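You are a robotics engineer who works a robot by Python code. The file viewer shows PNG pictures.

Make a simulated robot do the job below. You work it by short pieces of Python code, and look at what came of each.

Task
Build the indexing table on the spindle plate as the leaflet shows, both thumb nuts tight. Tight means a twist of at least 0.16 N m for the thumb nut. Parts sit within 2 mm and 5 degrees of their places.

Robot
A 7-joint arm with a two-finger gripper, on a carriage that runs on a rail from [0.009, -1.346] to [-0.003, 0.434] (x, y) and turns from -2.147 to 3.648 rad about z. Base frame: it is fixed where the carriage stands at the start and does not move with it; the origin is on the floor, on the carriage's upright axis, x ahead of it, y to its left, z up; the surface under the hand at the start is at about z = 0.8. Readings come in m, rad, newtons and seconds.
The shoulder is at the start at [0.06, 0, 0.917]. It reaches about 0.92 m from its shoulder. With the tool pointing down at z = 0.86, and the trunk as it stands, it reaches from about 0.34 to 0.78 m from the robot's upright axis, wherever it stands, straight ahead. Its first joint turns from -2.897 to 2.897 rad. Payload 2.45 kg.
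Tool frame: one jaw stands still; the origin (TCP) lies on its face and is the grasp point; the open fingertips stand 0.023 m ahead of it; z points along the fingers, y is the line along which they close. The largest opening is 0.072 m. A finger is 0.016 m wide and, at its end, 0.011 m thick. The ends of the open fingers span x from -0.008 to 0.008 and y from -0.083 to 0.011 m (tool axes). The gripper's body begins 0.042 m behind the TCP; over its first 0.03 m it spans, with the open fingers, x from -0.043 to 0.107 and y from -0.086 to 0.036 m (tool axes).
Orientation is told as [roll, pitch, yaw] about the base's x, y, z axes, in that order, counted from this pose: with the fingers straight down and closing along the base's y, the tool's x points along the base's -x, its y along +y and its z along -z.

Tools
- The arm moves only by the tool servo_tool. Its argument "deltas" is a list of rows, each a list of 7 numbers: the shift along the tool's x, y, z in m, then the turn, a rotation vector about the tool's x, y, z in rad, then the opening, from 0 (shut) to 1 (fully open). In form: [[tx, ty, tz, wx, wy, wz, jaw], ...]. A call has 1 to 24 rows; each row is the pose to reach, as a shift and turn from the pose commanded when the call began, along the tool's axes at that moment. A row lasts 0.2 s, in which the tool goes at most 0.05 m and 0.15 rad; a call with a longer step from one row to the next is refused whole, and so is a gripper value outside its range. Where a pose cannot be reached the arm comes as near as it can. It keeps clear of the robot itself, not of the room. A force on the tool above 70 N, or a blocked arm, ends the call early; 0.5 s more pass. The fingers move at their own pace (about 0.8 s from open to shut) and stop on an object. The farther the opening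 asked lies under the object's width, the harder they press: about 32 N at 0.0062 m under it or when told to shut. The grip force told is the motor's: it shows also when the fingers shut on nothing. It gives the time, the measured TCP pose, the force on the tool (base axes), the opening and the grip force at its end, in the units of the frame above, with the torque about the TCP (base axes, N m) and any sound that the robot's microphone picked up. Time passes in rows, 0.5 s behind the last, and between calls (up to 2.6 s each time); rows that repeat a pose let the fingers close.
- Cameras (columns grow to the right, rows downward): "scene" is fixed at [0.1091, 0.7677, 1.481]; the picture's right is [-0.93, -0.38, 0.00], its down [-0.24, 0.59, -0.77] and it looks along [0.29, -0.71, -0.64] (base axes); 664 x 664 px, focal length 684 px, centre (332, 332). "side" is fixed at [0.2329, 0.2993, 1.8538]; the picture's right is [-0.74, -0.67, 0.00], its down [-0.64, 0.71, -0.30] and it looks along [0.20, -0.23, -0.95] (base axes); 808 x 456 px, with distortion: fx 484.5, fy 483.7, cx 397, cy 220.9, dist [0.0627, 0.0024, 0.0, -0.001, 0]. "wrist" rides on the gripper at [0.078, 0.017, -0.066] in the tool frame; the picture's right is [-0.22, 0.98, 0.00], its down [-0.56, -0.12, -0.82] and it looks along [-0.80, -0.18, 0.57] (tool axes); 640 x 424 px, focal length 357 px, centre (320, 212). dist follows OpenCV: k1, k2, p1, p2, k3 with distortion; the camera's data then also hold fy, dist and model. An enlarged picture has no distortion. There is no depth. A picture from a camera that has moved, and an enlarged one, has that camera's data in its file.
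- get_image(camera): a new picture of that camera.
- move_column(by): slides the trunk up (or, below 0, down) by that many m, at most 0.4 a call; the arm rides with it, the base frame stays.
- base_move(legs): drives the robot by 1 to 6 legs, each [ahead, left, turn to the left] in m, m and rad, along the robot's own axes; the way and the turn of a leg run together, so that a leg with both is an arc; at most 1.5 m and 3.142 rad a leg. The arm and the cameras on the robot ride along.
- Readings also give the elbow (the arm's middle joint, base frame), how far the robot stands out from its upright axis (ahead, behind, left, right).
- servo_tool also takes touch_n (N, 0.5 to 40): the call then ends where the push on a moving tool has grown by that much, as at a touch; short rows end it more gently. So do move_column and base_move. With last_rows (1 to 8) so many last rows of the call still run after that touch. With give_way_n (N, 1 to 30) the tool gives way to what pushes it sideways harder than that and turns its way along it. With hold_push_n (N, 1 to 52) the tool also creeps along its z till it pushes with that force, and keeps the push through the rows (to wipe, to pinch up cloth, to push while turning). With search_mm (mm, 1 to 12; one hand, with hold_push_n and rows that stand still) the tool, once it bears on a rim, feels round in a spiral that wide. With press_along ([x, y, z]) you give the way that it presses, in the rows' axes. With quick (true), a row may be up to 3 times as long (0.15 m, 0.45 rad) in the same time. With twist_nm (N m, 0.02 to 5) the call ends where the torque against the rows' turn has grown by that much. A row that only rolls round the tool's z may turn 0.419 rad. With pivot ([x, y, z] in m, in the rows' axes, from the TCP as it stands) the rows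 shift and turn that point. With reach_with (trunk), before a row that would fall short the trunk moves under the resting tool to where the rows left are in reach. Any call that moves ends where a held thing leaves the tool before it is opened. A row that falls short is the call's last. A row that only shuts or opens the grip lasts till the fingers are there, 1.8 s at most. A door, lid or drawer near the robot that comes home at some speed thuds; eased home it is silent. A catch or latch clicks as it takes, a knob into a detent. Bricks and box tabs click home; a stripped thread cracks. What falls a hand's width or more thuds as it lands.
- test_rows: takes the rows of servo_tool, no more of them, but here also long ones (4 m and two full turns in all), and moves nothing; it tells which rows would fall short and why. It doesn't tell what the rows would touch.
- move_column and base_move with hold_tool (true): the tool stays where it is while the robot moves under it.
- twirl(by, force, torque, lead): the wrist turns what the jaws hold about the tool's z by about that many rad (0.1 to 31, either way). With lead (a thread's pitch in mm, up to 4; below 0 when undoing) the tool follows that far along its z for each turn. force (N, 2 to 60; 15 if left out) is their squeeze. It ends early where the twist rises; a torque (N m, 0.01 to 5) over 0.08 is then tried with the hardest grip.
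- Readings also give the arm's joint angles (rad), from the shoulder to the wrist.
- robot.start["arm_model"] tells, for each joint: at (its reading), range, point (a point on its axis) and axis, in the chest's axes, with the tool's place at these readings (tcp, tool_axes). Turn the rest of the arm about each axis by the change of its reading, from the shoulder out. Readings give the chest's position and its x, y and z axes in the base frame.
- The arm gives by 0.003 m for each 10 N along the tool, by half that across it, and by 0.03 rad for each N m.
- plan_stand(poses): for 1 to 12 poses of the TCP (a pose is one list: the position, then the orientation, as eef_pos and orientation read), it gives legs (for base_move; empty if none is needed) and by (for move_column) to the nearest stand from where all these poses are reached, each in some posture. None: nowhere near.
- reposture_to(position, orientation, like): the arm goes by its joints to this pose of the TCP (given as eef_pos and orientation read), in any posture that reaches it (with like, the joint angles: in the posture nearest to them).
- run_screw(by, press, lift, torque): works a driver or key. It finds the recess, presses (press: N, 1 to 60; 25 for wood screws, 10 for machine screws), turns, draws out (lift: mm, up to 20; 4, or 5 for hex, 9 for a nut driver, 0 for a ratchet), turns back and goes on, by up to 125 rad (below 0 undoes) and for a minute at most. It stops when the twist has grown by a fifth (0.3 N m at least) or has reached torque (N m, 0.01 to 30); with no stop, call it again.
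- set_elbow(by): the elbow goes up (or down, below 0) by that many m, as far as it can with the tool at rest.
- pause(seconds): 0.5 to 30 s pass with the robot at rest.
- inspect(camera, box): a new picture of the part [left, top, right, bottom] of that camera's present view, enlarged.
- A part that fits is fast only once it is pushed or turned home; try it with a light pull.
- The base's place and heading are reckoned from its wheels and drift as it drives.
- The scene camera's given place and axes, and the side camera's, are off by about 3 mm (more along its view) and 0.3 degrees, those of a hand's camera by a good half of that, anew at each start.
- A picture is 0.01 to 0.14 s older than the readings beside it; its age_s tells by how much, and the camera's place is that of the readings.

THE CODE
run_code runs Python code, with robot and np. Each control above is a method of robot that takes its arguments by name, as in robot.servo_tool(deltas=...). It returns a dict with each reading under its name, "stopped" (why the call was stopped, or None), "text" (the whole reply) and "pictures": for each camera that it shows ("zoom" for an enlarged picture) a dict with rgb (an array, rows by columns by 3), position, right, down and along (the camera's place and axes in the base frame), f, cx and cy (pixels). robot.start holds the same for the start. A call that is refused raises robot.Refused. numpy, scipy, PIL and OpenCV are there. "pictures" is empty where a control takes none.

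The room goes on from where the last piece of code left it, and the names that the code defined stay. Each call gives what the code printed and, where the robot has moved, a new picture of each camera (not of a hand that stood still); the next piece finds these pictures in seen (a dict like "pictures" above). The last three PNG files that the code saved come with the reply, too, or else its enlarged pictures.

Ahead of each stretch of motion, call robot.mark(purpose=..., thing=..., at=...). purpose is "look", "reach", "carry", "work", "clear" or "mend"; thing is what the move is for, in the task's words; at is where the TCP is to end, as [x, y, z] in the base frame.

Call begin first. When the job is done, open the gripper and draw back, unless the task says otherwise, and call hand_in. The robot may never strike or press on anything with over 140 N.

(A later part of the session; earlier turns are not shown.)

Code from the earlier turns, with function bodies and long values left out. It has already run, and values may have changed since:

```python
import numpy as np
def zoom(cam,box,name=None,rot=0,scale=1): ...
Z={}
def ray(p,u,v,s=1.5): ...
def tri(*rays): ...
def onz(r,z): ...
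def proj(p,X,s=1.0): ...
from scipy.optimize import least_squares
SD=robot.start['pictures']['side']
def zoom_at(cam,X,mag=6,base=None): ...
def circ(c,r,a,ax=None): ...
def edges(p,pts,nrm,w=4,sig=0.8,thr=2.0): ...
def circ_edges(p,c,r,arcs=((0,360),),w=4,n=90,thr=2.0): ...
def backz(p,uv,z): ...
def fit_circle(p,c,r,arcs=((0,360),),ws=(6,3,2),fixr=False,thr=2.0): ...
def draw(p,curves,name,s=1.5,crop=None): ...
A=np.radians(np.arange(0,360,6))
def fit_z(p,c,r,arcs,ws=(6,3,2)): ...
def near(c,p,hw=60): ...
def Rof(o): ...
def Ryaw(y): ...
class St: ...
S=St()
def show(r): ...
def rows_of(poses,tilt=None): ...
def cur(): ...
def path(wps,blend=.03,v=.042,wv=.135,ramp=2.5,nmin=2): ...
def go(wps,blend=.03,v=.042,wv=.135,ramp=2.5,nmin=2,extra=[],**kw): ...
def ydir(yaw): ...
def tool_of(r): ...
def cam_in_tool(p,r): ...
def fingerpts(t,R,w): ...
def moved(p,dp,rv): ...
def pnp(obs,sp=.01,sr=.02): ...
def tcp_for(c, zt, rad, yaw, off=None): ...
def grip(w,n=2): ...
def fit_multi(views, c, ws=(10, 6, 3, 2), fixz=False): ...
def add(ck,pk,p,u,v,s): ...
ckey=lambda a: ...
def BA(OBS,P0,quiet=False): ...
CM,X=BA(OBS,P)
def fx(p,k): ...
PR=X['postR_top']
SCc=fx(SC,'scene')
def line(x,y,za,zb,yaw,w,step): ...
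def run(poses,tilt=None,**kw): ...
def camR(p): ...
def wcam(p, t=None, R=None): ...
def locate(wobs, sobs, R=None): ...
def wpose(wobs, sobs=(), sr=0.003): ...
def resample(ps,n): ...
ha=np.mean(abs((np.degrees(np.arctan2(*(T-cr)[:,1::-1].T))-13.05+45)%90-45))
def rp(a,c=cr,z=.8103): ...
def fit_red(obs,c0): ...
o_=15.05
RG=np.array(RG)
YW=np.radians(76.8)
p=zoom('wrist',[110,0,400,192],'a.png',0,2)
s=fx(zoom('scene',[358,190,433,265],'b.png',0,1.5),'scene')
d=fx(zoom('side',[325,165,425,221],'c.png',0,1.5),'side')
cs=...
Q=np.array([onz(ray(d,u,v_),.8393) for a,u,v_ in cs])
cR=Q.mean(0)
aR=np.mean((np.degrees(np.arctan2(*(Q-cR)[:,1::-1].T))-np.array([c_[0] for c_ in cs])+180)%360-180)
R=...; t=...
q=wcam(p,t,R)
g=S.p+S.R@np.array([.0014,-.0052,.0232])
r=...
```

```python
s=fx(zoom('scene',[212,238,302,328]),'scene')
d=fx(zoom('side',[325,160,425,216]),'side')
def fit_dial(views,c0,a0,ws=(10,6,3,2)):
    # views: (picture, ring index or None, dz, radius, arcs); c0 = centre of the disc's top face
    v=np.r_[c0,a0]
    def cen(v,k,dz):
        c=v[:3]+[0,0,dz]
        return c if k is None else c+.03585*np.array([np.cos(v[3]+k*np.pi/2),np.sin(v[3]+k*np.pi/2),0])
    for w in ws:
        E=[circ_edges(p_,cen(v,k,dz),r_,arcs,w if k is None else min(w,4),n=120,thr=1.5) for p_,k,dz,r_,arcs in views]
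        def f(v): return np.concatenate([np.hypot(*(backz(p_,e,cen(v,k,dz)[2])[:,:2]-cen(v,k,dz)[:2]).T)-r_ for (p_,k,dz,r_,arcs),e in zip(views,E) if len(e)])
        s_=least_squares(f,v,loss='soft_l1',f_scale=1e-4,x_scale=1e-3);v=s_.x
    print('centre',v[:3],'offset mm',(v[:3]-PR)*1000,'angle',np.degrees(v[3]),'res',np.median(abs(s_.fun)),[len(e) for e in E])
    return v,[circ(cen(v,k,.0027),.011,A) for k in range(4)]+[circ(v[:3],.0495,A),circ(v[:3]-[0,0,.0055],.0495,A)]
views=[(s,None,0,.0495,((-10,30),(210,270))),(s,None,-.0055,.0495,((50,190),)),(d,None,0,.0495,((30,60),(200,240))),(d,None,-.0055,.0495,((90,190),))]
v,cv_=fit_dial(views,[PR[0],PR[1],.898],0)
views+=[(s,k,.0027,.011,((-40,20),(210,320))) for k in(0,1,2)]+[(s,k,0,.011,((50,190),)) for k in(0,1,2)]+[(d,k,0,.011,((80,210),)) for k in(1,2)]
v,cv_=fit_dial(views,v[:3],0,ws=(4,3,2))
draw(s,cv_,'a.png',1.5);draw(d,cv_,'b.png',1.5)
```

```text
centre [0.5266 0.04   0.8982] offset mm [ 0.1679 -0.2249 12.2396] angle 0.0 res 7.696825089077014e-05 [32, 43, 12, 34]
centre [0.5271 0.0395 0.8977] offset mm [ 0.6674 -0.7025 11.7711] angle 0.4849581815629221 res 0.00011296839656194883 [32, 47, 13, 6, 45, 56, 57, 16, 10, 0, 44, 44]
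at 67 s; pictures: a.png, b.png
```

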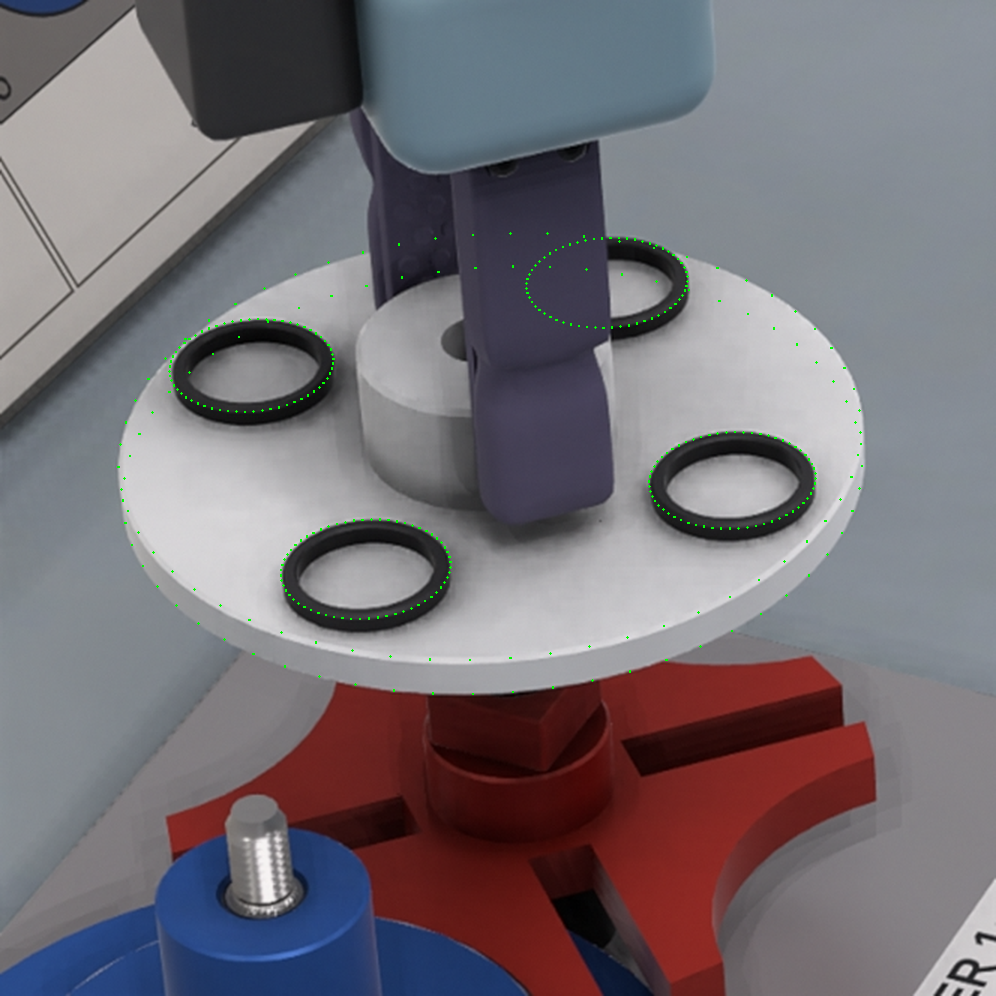

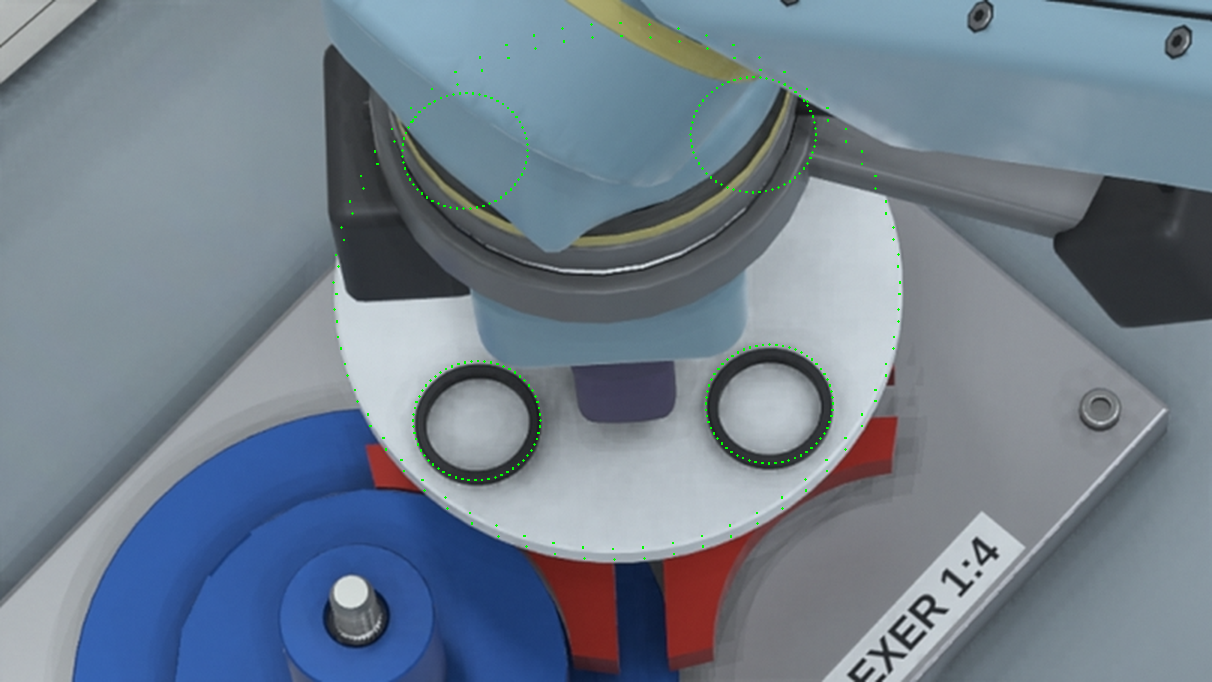

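```python
x,y=S.p[0]-.0002,S.p[1]+.0003;z0=S.p[2];YP=S.yaw-.002
ps=[[x,y,z0-.003,YP,.025]]+line(x,y,z0-.003,z0-.031,YP,.025,.005)+line(x,y,z0-.031,z0-.046,YP,.025,.0025)
r=run(ps,touch_n=8);print(z0-S.p[2])
```

```text
t 70.1 stop stopped in row 14: the force on the tool changed by as much as was asked; the commanded pose now lies on the row's line, as far along as the tool got | pos [0.5146, 0.0493, 0.881] ori [-0.002, 0.004, 0.792] F [-0.3, -1.7, 0.5] M [-0.02, 0.02, -0.02] w 0.0333 g 31.2
   cmd [0.5156 0.0487 0.881 ] 0.7886 meas-cmd mm [-1.   0.6  0. ] q [0.047, 0.438, 0.202, 1.941, -0.365, 0.901, -0.799]
0.04249999999999998
at 70 s; pictures: scene, wrist, side
```

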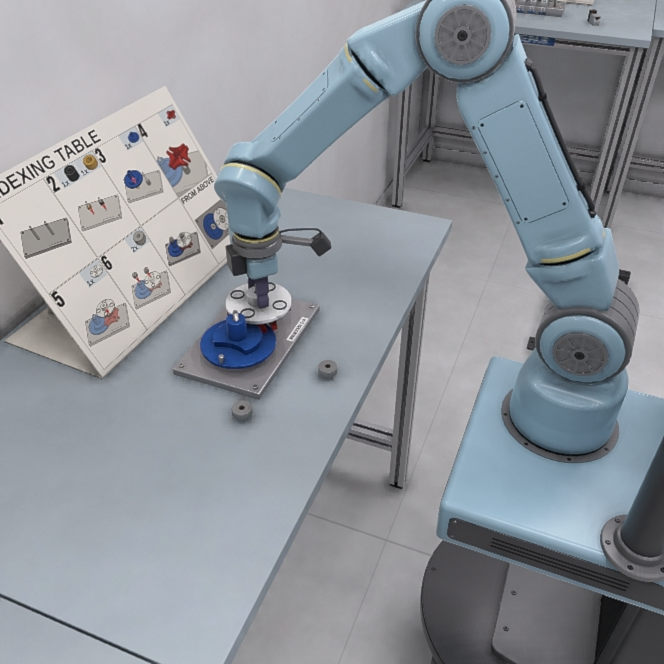

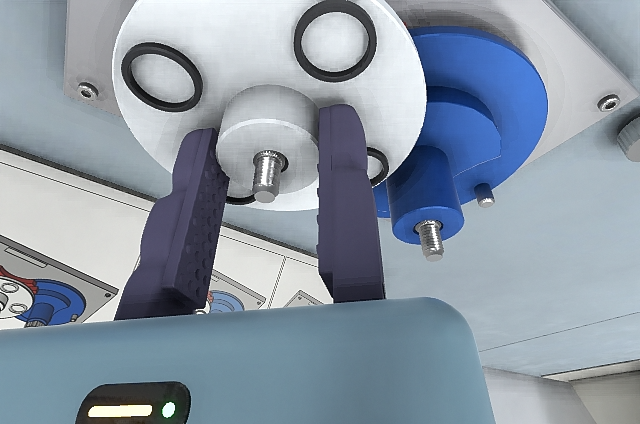

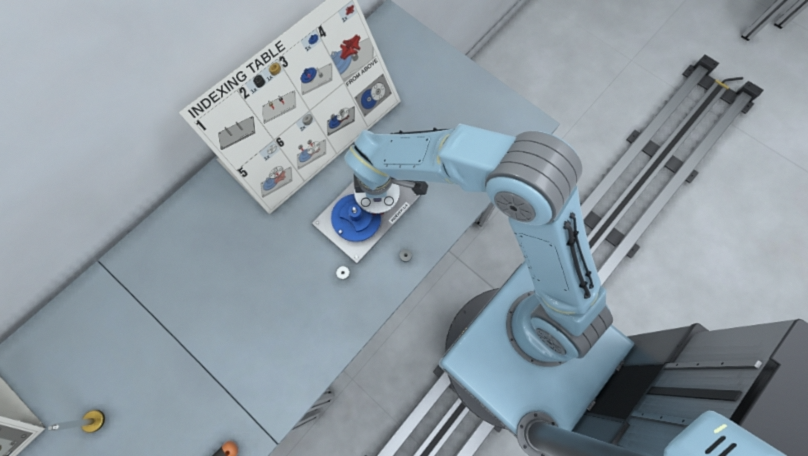

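```python
s=fx(zoom('scene',[212,262,302,352],'a.png',0,1.5),'scene');d=fx(zoom('side',[325,165,425,221]),'side')
views=[(s,None,0,.0495,((-10,30),(210,270))),(s,None,-.0055,.0495,((130,190),)),(d,None,0,.0495,((30,60),(200,240))),(d,None,-.0055,.0495,((90,190),))]
v,cv_=fit_dial(views,[PR[0],PR[1],.8565],0)
q=fx(Z['w1d'],'w1')
def z_on_axis(r_,c):
    o,dd=r_;t=((c-o)[:2]@dd[:2])/(dd[:2]@dd[:2]);return o[2]+t*dd[2]
za,zb=z_on_axis(ray(q,806.5,699,2),PR),z_on_axis(ray(q,699,460,2),PR);print(za,zb,'pitch',(za-zb)/8*1000)
SDc=fx(SD,'side')
for nm,a,b in(('BR',(252,238),(401,99)),('BL',(103,376),(270,213))): print(nm,tri(ray(SCc,*a,1),ray(SDc,*b,1)))
print('TR',tri(ray(SCc,166,87,1),ray(fx(robot.start['pictures']['wrist'],'w0'),283,304,1)))
zoom('wrist',[210,100,480,279],'b.png',0,2)
```

```text
centre [0.5257 0.041  0.8566] offset mm [ -0.641    0.7892 -29.3105] angle 0.0 res 6.528796502485931e-05 [32, 20, 16, 34]
0.8836349196921006 0.8736306588311146 pitch 1.250532607623256
BR (array([ 0.6631, -0.1933,  0.8006]), [0.00017850288754188927, 0.00017850288754179703])
BL (array([0.6838, 0.2297, 0.8075]), [0.0006313336697214606, 0.0006313336697217123])
TR (array([ 0.8046, -0.1938,  1.065 ]), [0.0007122065709101518, 0.0007122065709102919])
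at 70 s; pictures: a.png, b.png
```

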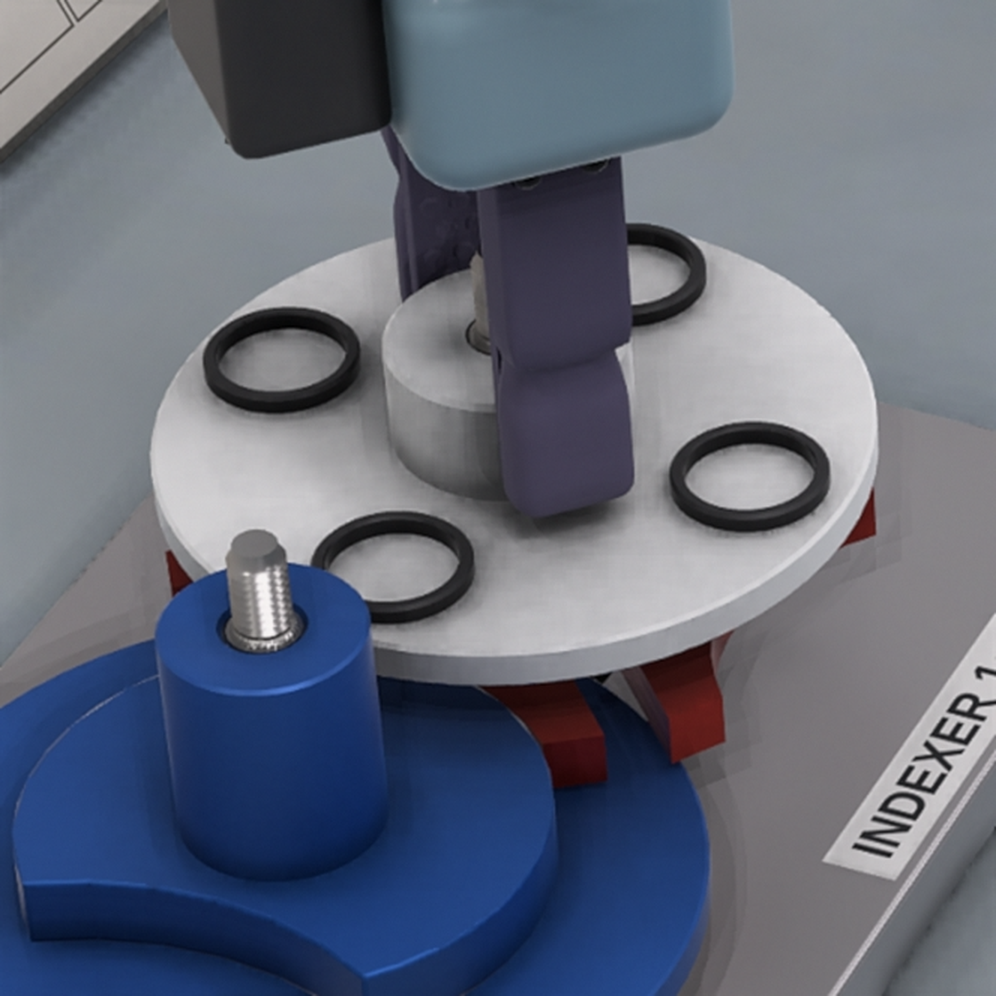

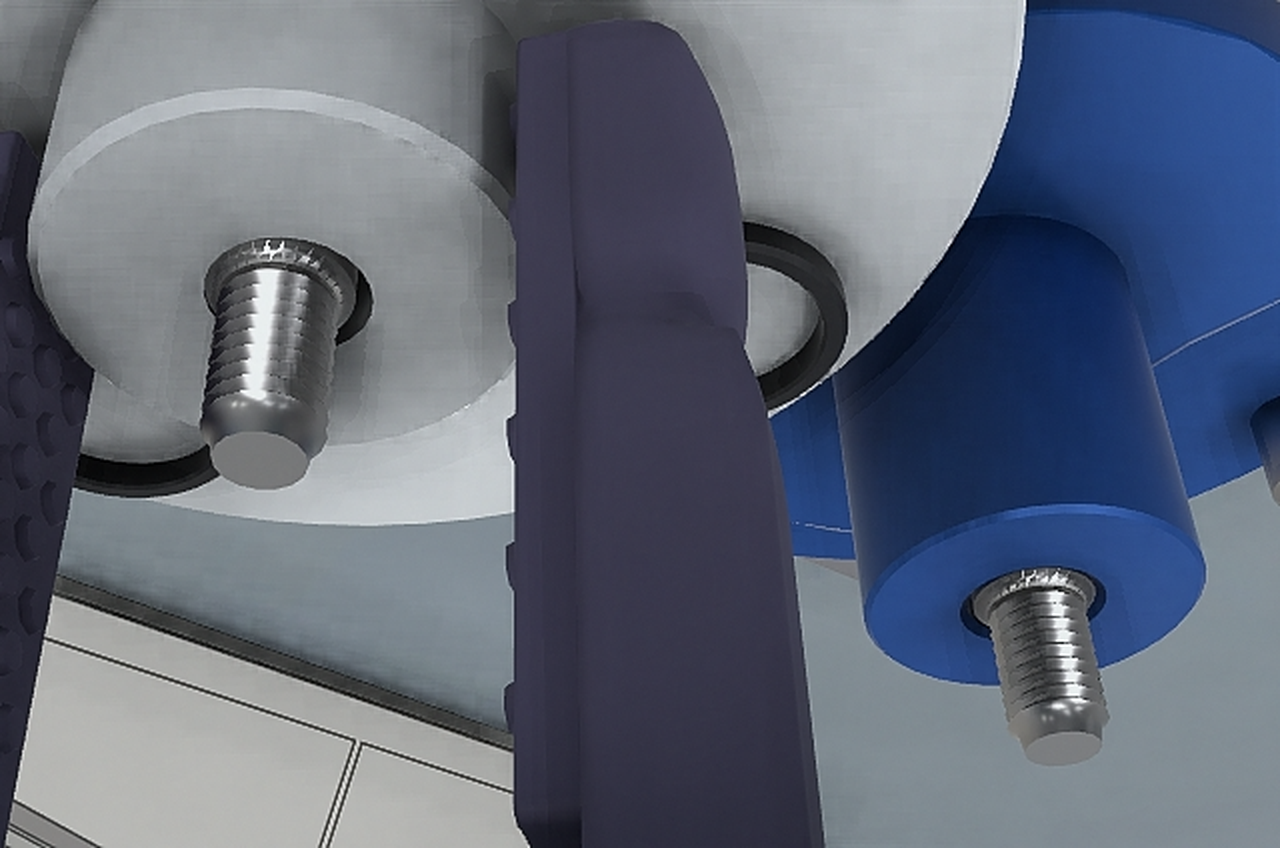

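```python
x,y,z=S.p;yw=S.yaw;yd=ydir(yw)
robot.mark(purpose='clear',thing='white dial',at=[x,y,.92])
r=run([[x,y,z,yw,.044],[*(S.p+.0015*yd+[0,0,.002]),yw,.044]]+[[*(S.p+.002*yd+[0,0,d_]),yw,.044] for d_ in(.014,.038)])
YN=np.pi/2
g=tcp_for(X['nut2'],.8189+.012,.0134+.004,YN,off=np.array([-.001,.004,.003]));print(g)
robot.mark(purpose='reach',thing='thumb nut',at=[g[0],g[1],.829])
r=go([[x-.006,y+.004,.94,yw+.06,.044],[g[0]+.01,g[1]-.003,.915,YN-.05,.042],[*g,YN,.042]],blend=.035)
```

```text
t 71.6 stop None | pos [0.5135, 0.0509, 0.9194] ori [-0.002, 0.004, 0.792] F [-0.5, -0.2, 0.5] M [-0.01, 0.0, 0.06] w 0.0441 g 0.1
   cmd [0.5142 0.0501 0.919 ] 0.7886 meas-cmd mm [-0.7  0.8  0.4] q [0.052, 0.379, 0.211, 1.899, -0.379, 1.018, -0.848]
[0.3715 0.095  0.8509]
rows 10
t 74.0 stop None | pos [0.3713, 0.0959, 0.8522] ori [0.0, 0.001, 1.571] F [0.0, 0.6, 0.3] M [-0.03, -0.02, 0.02] w 0.0418 g 0.1
   cmd [0.3715 0.095  0.8509] 1.5708 meas-cmd mm [-0.2  0.9  1.3] q [0.031, 0.267, 0.377, 2.398, -0.354, 0.581, -1.206]
at 74 s; pictures: scene, wrist, side
```

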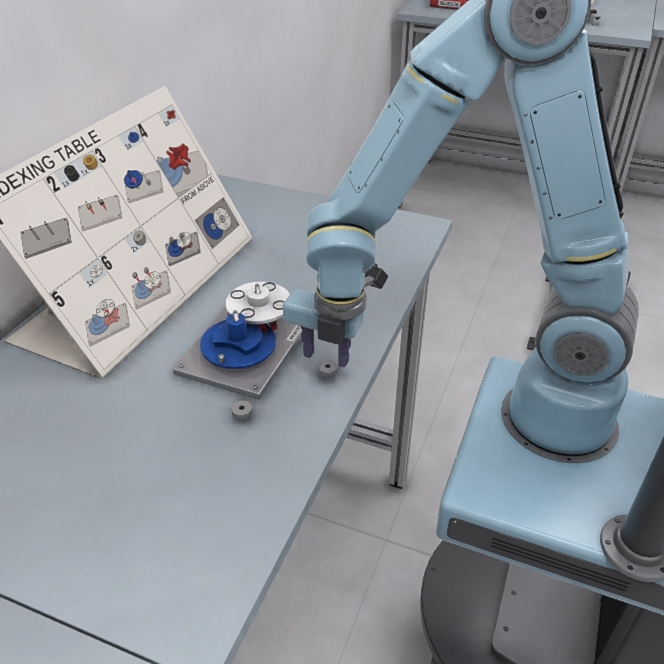

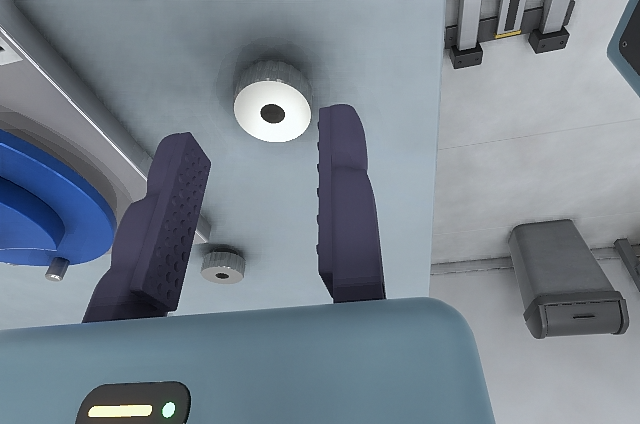

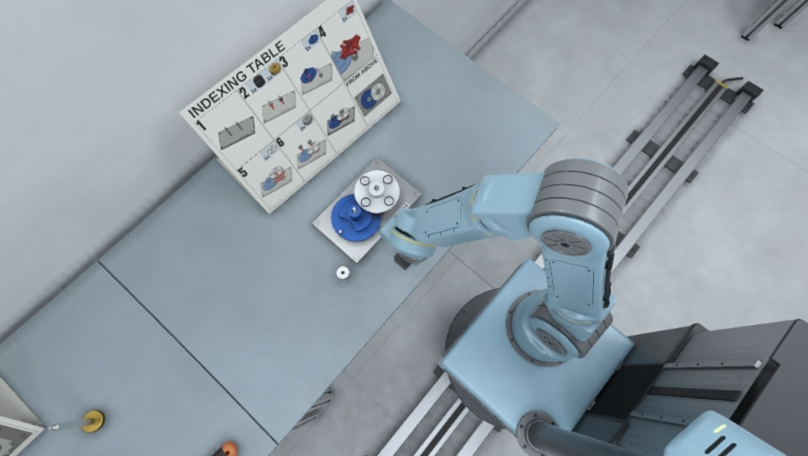

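```python
p=zoom('wrist',[200,50,370,163],'a.png',0,2)
s=fx(zoom('scene',[295,325,360,390],'b.png',0,1.5),'scene')
pb=zoom('wrist',[180,235,270,295],'c.png',0,2)
```

```text
at 74 s; pictures: a.png, b.png, c.png
```

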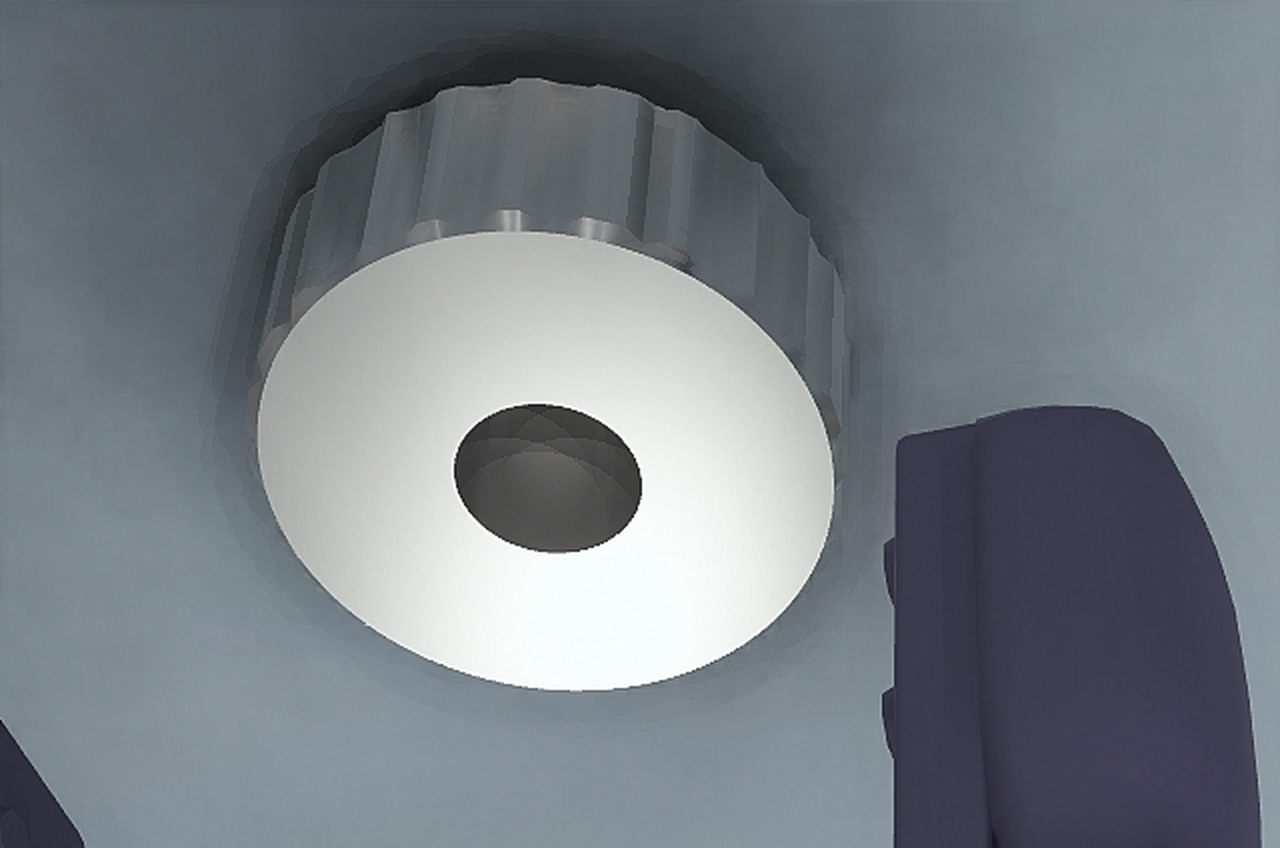

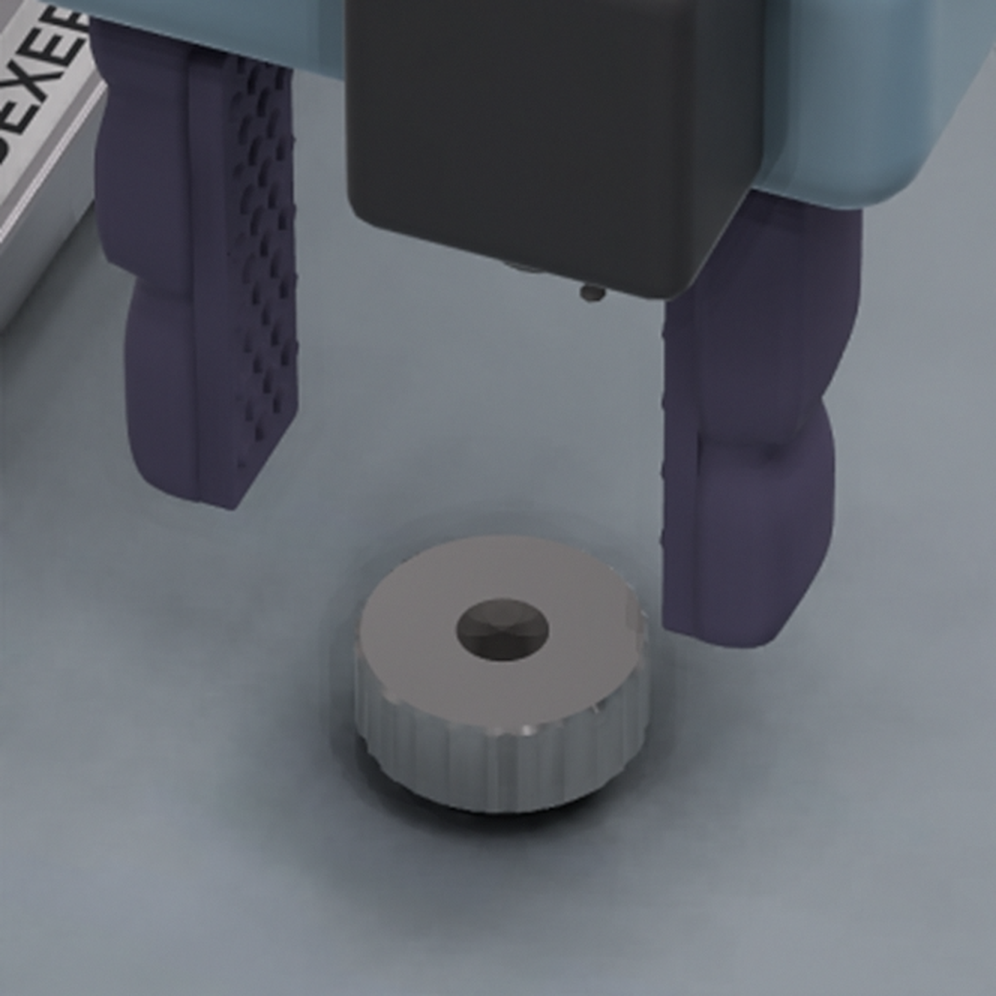

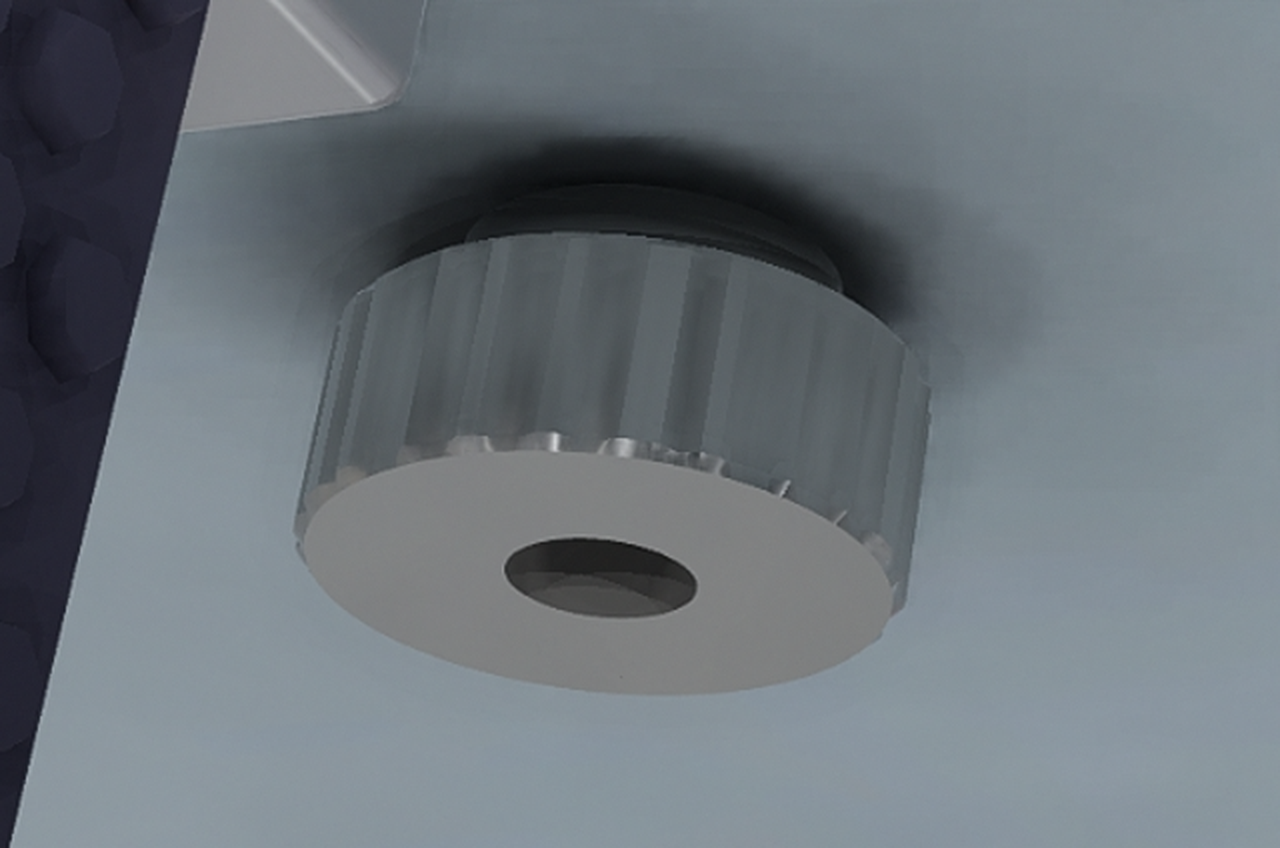

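```python
t,R=wpose([(p,X['nut2'],548.5,480,2),(pb,X['nut1'],601,578,2)],[(s,[-.008,.0003,.023],663,629,1.5),(s,[-.008,-.0430,.023],235,510,1.5),(s,[.008,-.0430,.023],298,409,1.5)])
nt=R.T@(X['nut2']-t);print('nut in tool',nt*1000)
q=wcam(p,t,R);print(fit_circle(q,X['nut2'],.01335,ws=(6,3,2)))
```

```text
tcp [0.3693 0.0981 0.8546] off [-2.1963  3.0908  3.6814] rot [ 0.0021 -0.001   0.0002] res [0.09 0.04 0.05 0.2  0.18]
nut in tool [ -0.8289 -18.5623  35.7461]
(array([0.3879, 0.0991, 0.8189]), np.float64(0.01334048238096869), 1.0645556353556206e-05, 90)
at 74 s; pictures: none, as the robot has not moved
```

```python
g=S.p+S.R@np.array([nt[0],nt[1]+.0150,nt[2]-.0135])
r=go([[g[0],g[1],g[2]+.012,YN,.039],[*g,YN,.037]],blend=.005,v=.014,ramp=1.5,extra=[[*g,YN,.019]]*2)
if r['stopped'] is None and .024<r['gripper_width']<.030:
    h=tcp_for(PR,0,.0136,YN,off=np.array([-.0012,.0033,.003]));h[2]=.9155;print(h)
    robot.mark(purpose='carry',thing='thumb nut',at=[h[0],h[1],.909])
    r=go([[g[0],g[1],.925,YN,.019],[h[0],h[1],.94,YN,.019],[*h,YN,.019]],blend=.045,v=.036,ramp=3)
```

```text
rows 6
t 76.0 stop None | pos [0.3753, 0.0968, 0.8293] ori [0.0, 0.001, 1.571] F [0.3, -0.5, -1.0] M [0.02, 0.0, -0.04] w 0.0268 g 26.4
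   cmd [0.3751 0.0959 0.8287] 1.5708 meas-cmd mm [0.2 0.9 0.6] q [-0.007, 0.328, 0.342, 2.407, -0.387, 0.506, -1.134]
[0.514  0.0369 0.9155]
rows 10
t 78.3 stop None | pos [0.5138, 0.0355, 0.9148] ori [0.0, 0.001, 1.571] F [0.7, 0.5, 0.1] M [-0.02, 0.03, -0.03] w 0.0268 g 26.4
   cmd [0.514  0.0369 0.9155] 1.5708 meas-cmd mm [-0.2 -1.4 -0.7] q [0.187, 0.396, 0.342, 1.908, -0.442, 1.014, -1.6]
at 78 s; pictures: scene, wrist, side
```

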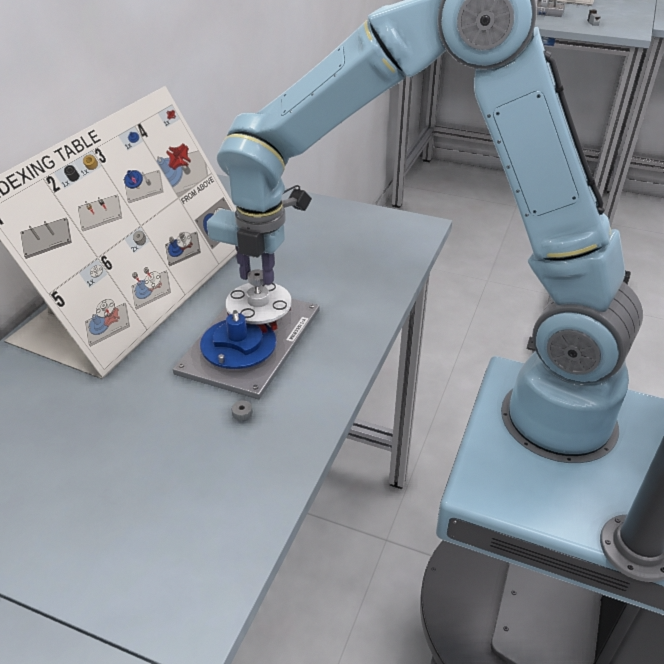

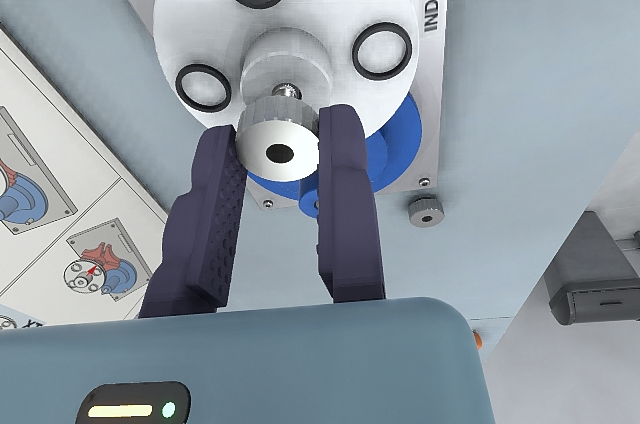

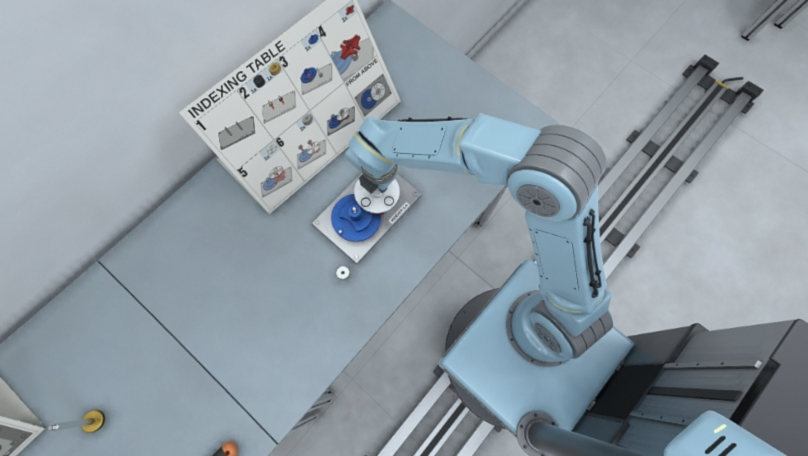

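```python
p=zoom('wrist',[200,70,370,183],'a.png',0,2)
s=fx(zoom('scene',[228,248,288,308],'b.png',0,1.5),'scene')
pb=zoom('wrist',[250,130,450,262],'c.png',0,2)
```

```text
at 78 s; pictures: a.png, b.png, c.png
```

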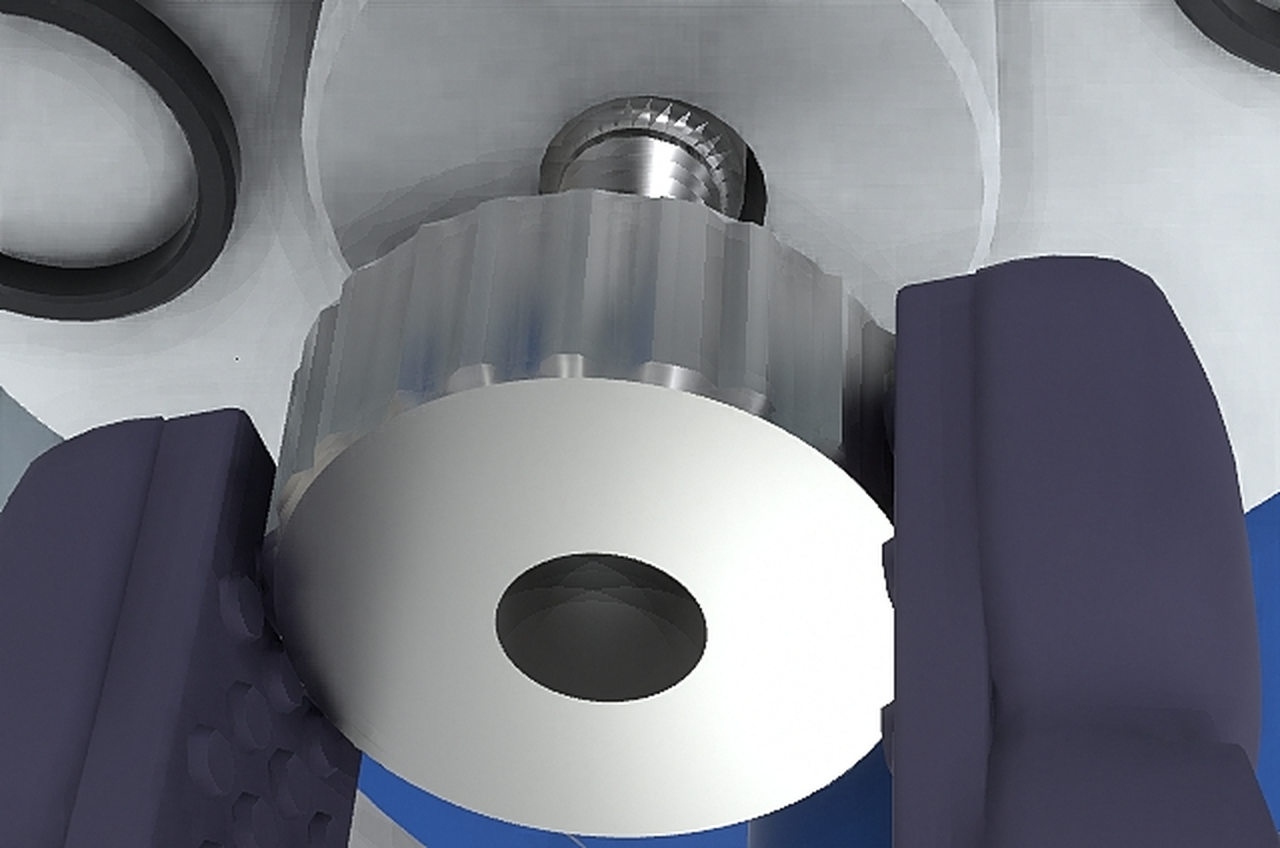

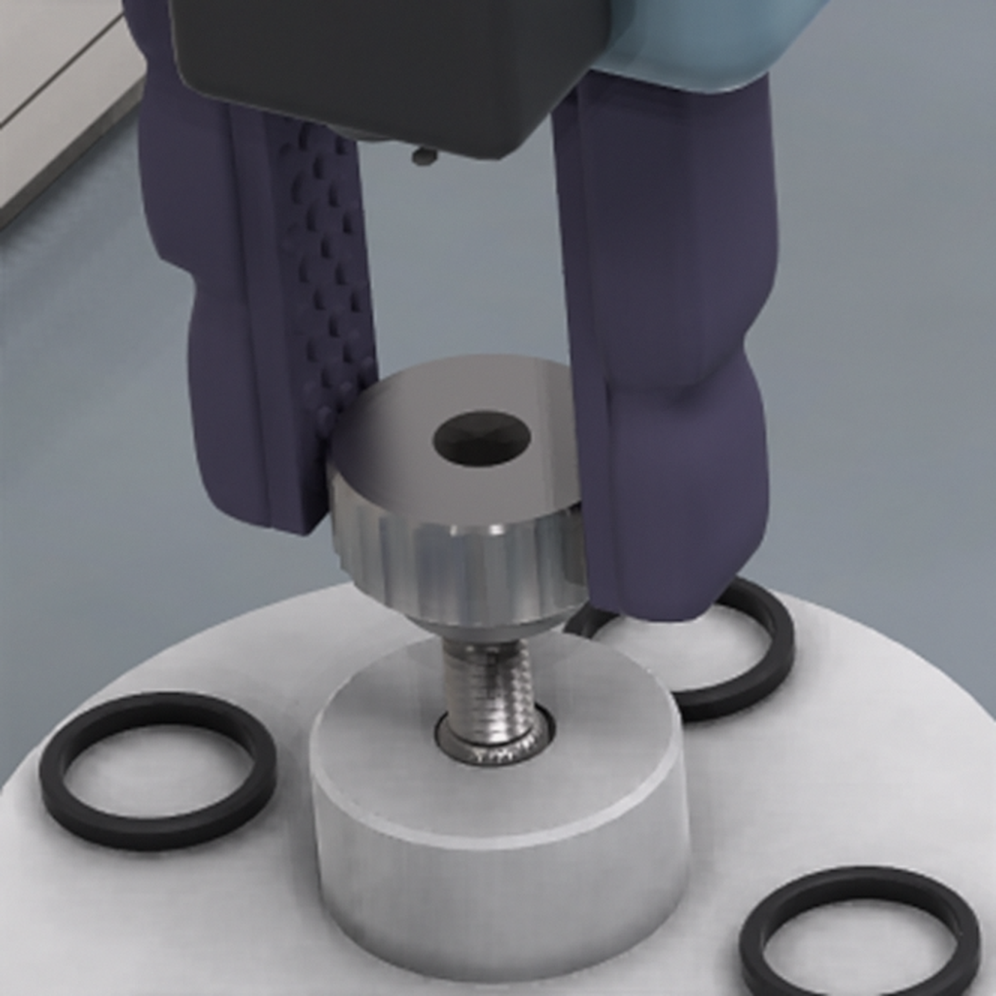

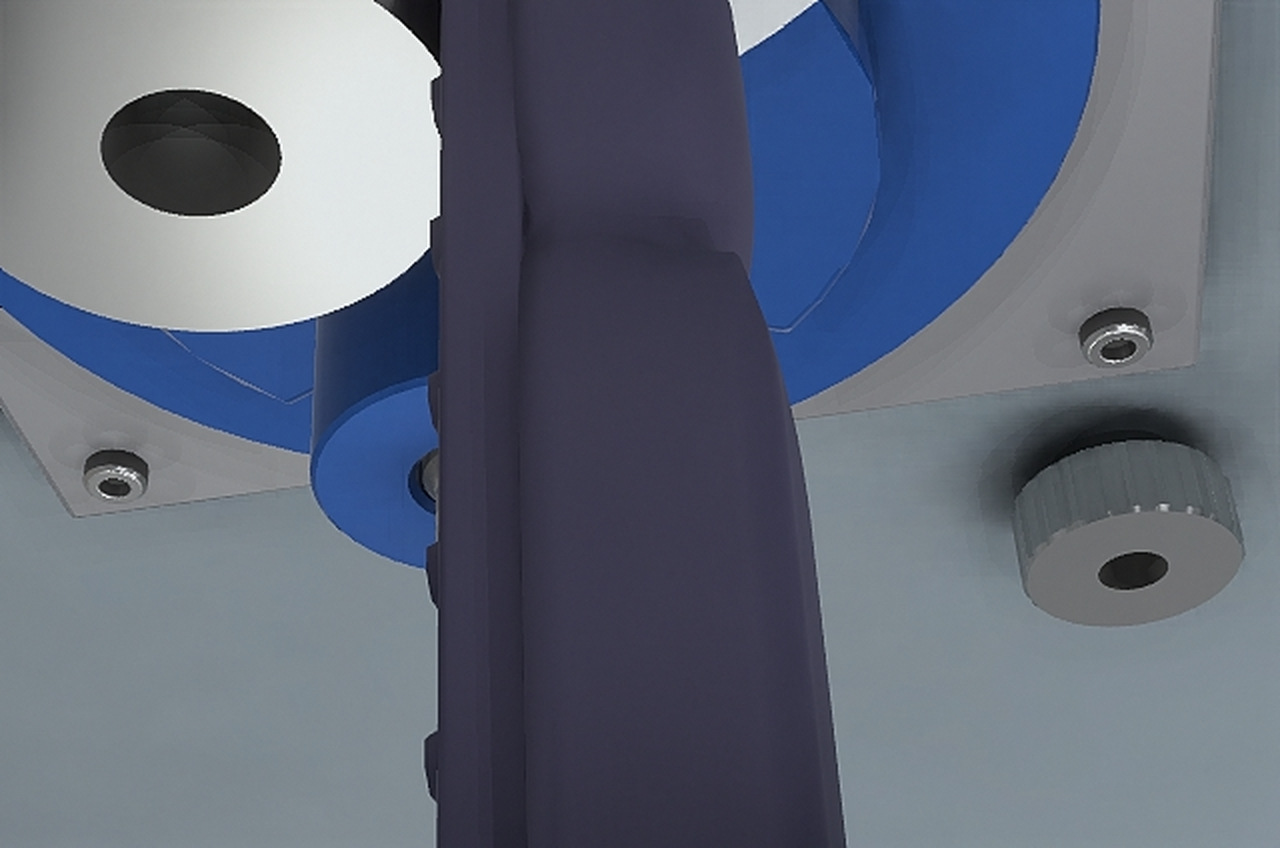

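```python
t,R=wpose([(p,X['postR_sh'],643,187,2),(pb,X['s_farL'],114,487,2),(pb,X['s_nearL'],1119,349,2),(pb,X['nut1'],1133.5,571,2)],[(s,[-.008,.0003,.023],588,604,1.5),(s,[-.008,-.0281,.023],307,536,1.5)])
q=wcam(p,t,R);c0,e=tri(ray(q,601.5,629,2),ray(s,482,438));print(c0,e,'offset mm',(c0-PR)*1000,'tool',R.T@(c0-t)*1000)
draw(q,[circ(c0,.01335,A),circ(X['postR_sh'],.005,A)],'a.png',2)
```

```text
tcp [0.5119 0.039  0.9174] off [-2.0734  2.0682  1.9358] rot [ 0.0016 -0.001  -0.0006] res [0.1  0.01 0.36 0.29 0.14 0.08]
[0.526  0.0385 0.9032] [6.890898556251983e-05, 6.890898556248946e-05] offset mm [-0.3855 -1.7192 17.2723] tool [  0.5026 -14.0745  14.2268]
at 78 s; pictures: a.png
```

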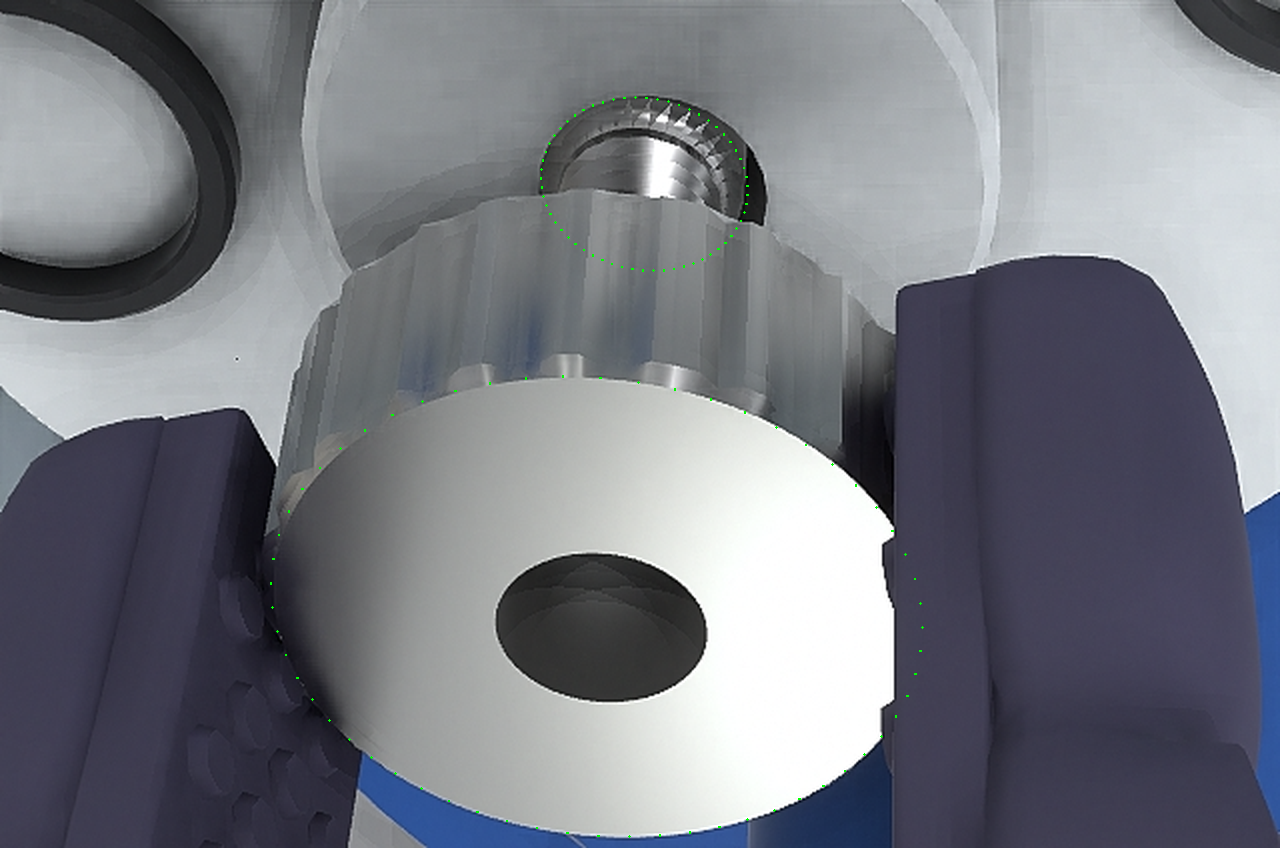

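```python
x,y=S.p[0]+.0004,S.p[1]+.0016;z0=S.p[2]
ps=[[x,y,z0-.0003,YN,.019]]+line(x,y,z0-.0003,z0-.010,YN,.019,.0012)
r=run(ps,touch_n=4);print(z0-S.p[2])
p=zoom('wrist',[200,70,370,183],'a.png',0,2)
s=fx(zoom('scene',[228,248,288,308],'b.png',0,1.5),'scene')
```

```text
t 80.7 stop None | pos [0.5142, 0.0383, 0.9062] ori [0.002, 0.003, 1.57] F [1.7, -3.0, -0.4] M [-0.03, 0.13, -0.04] w 0.0268 g 26.7
   cmd [0.5144 0.0385 0.9055] 1.5708 meas-cmd mm [-0.2 -0.2  0.7] q [0.176, 0.412, 0.339, 1.916, -0.443, 0.988, -1.58]
0.010000000000000009
at 81 s; pictures: scene, wrist, side, a.png, b.png
```

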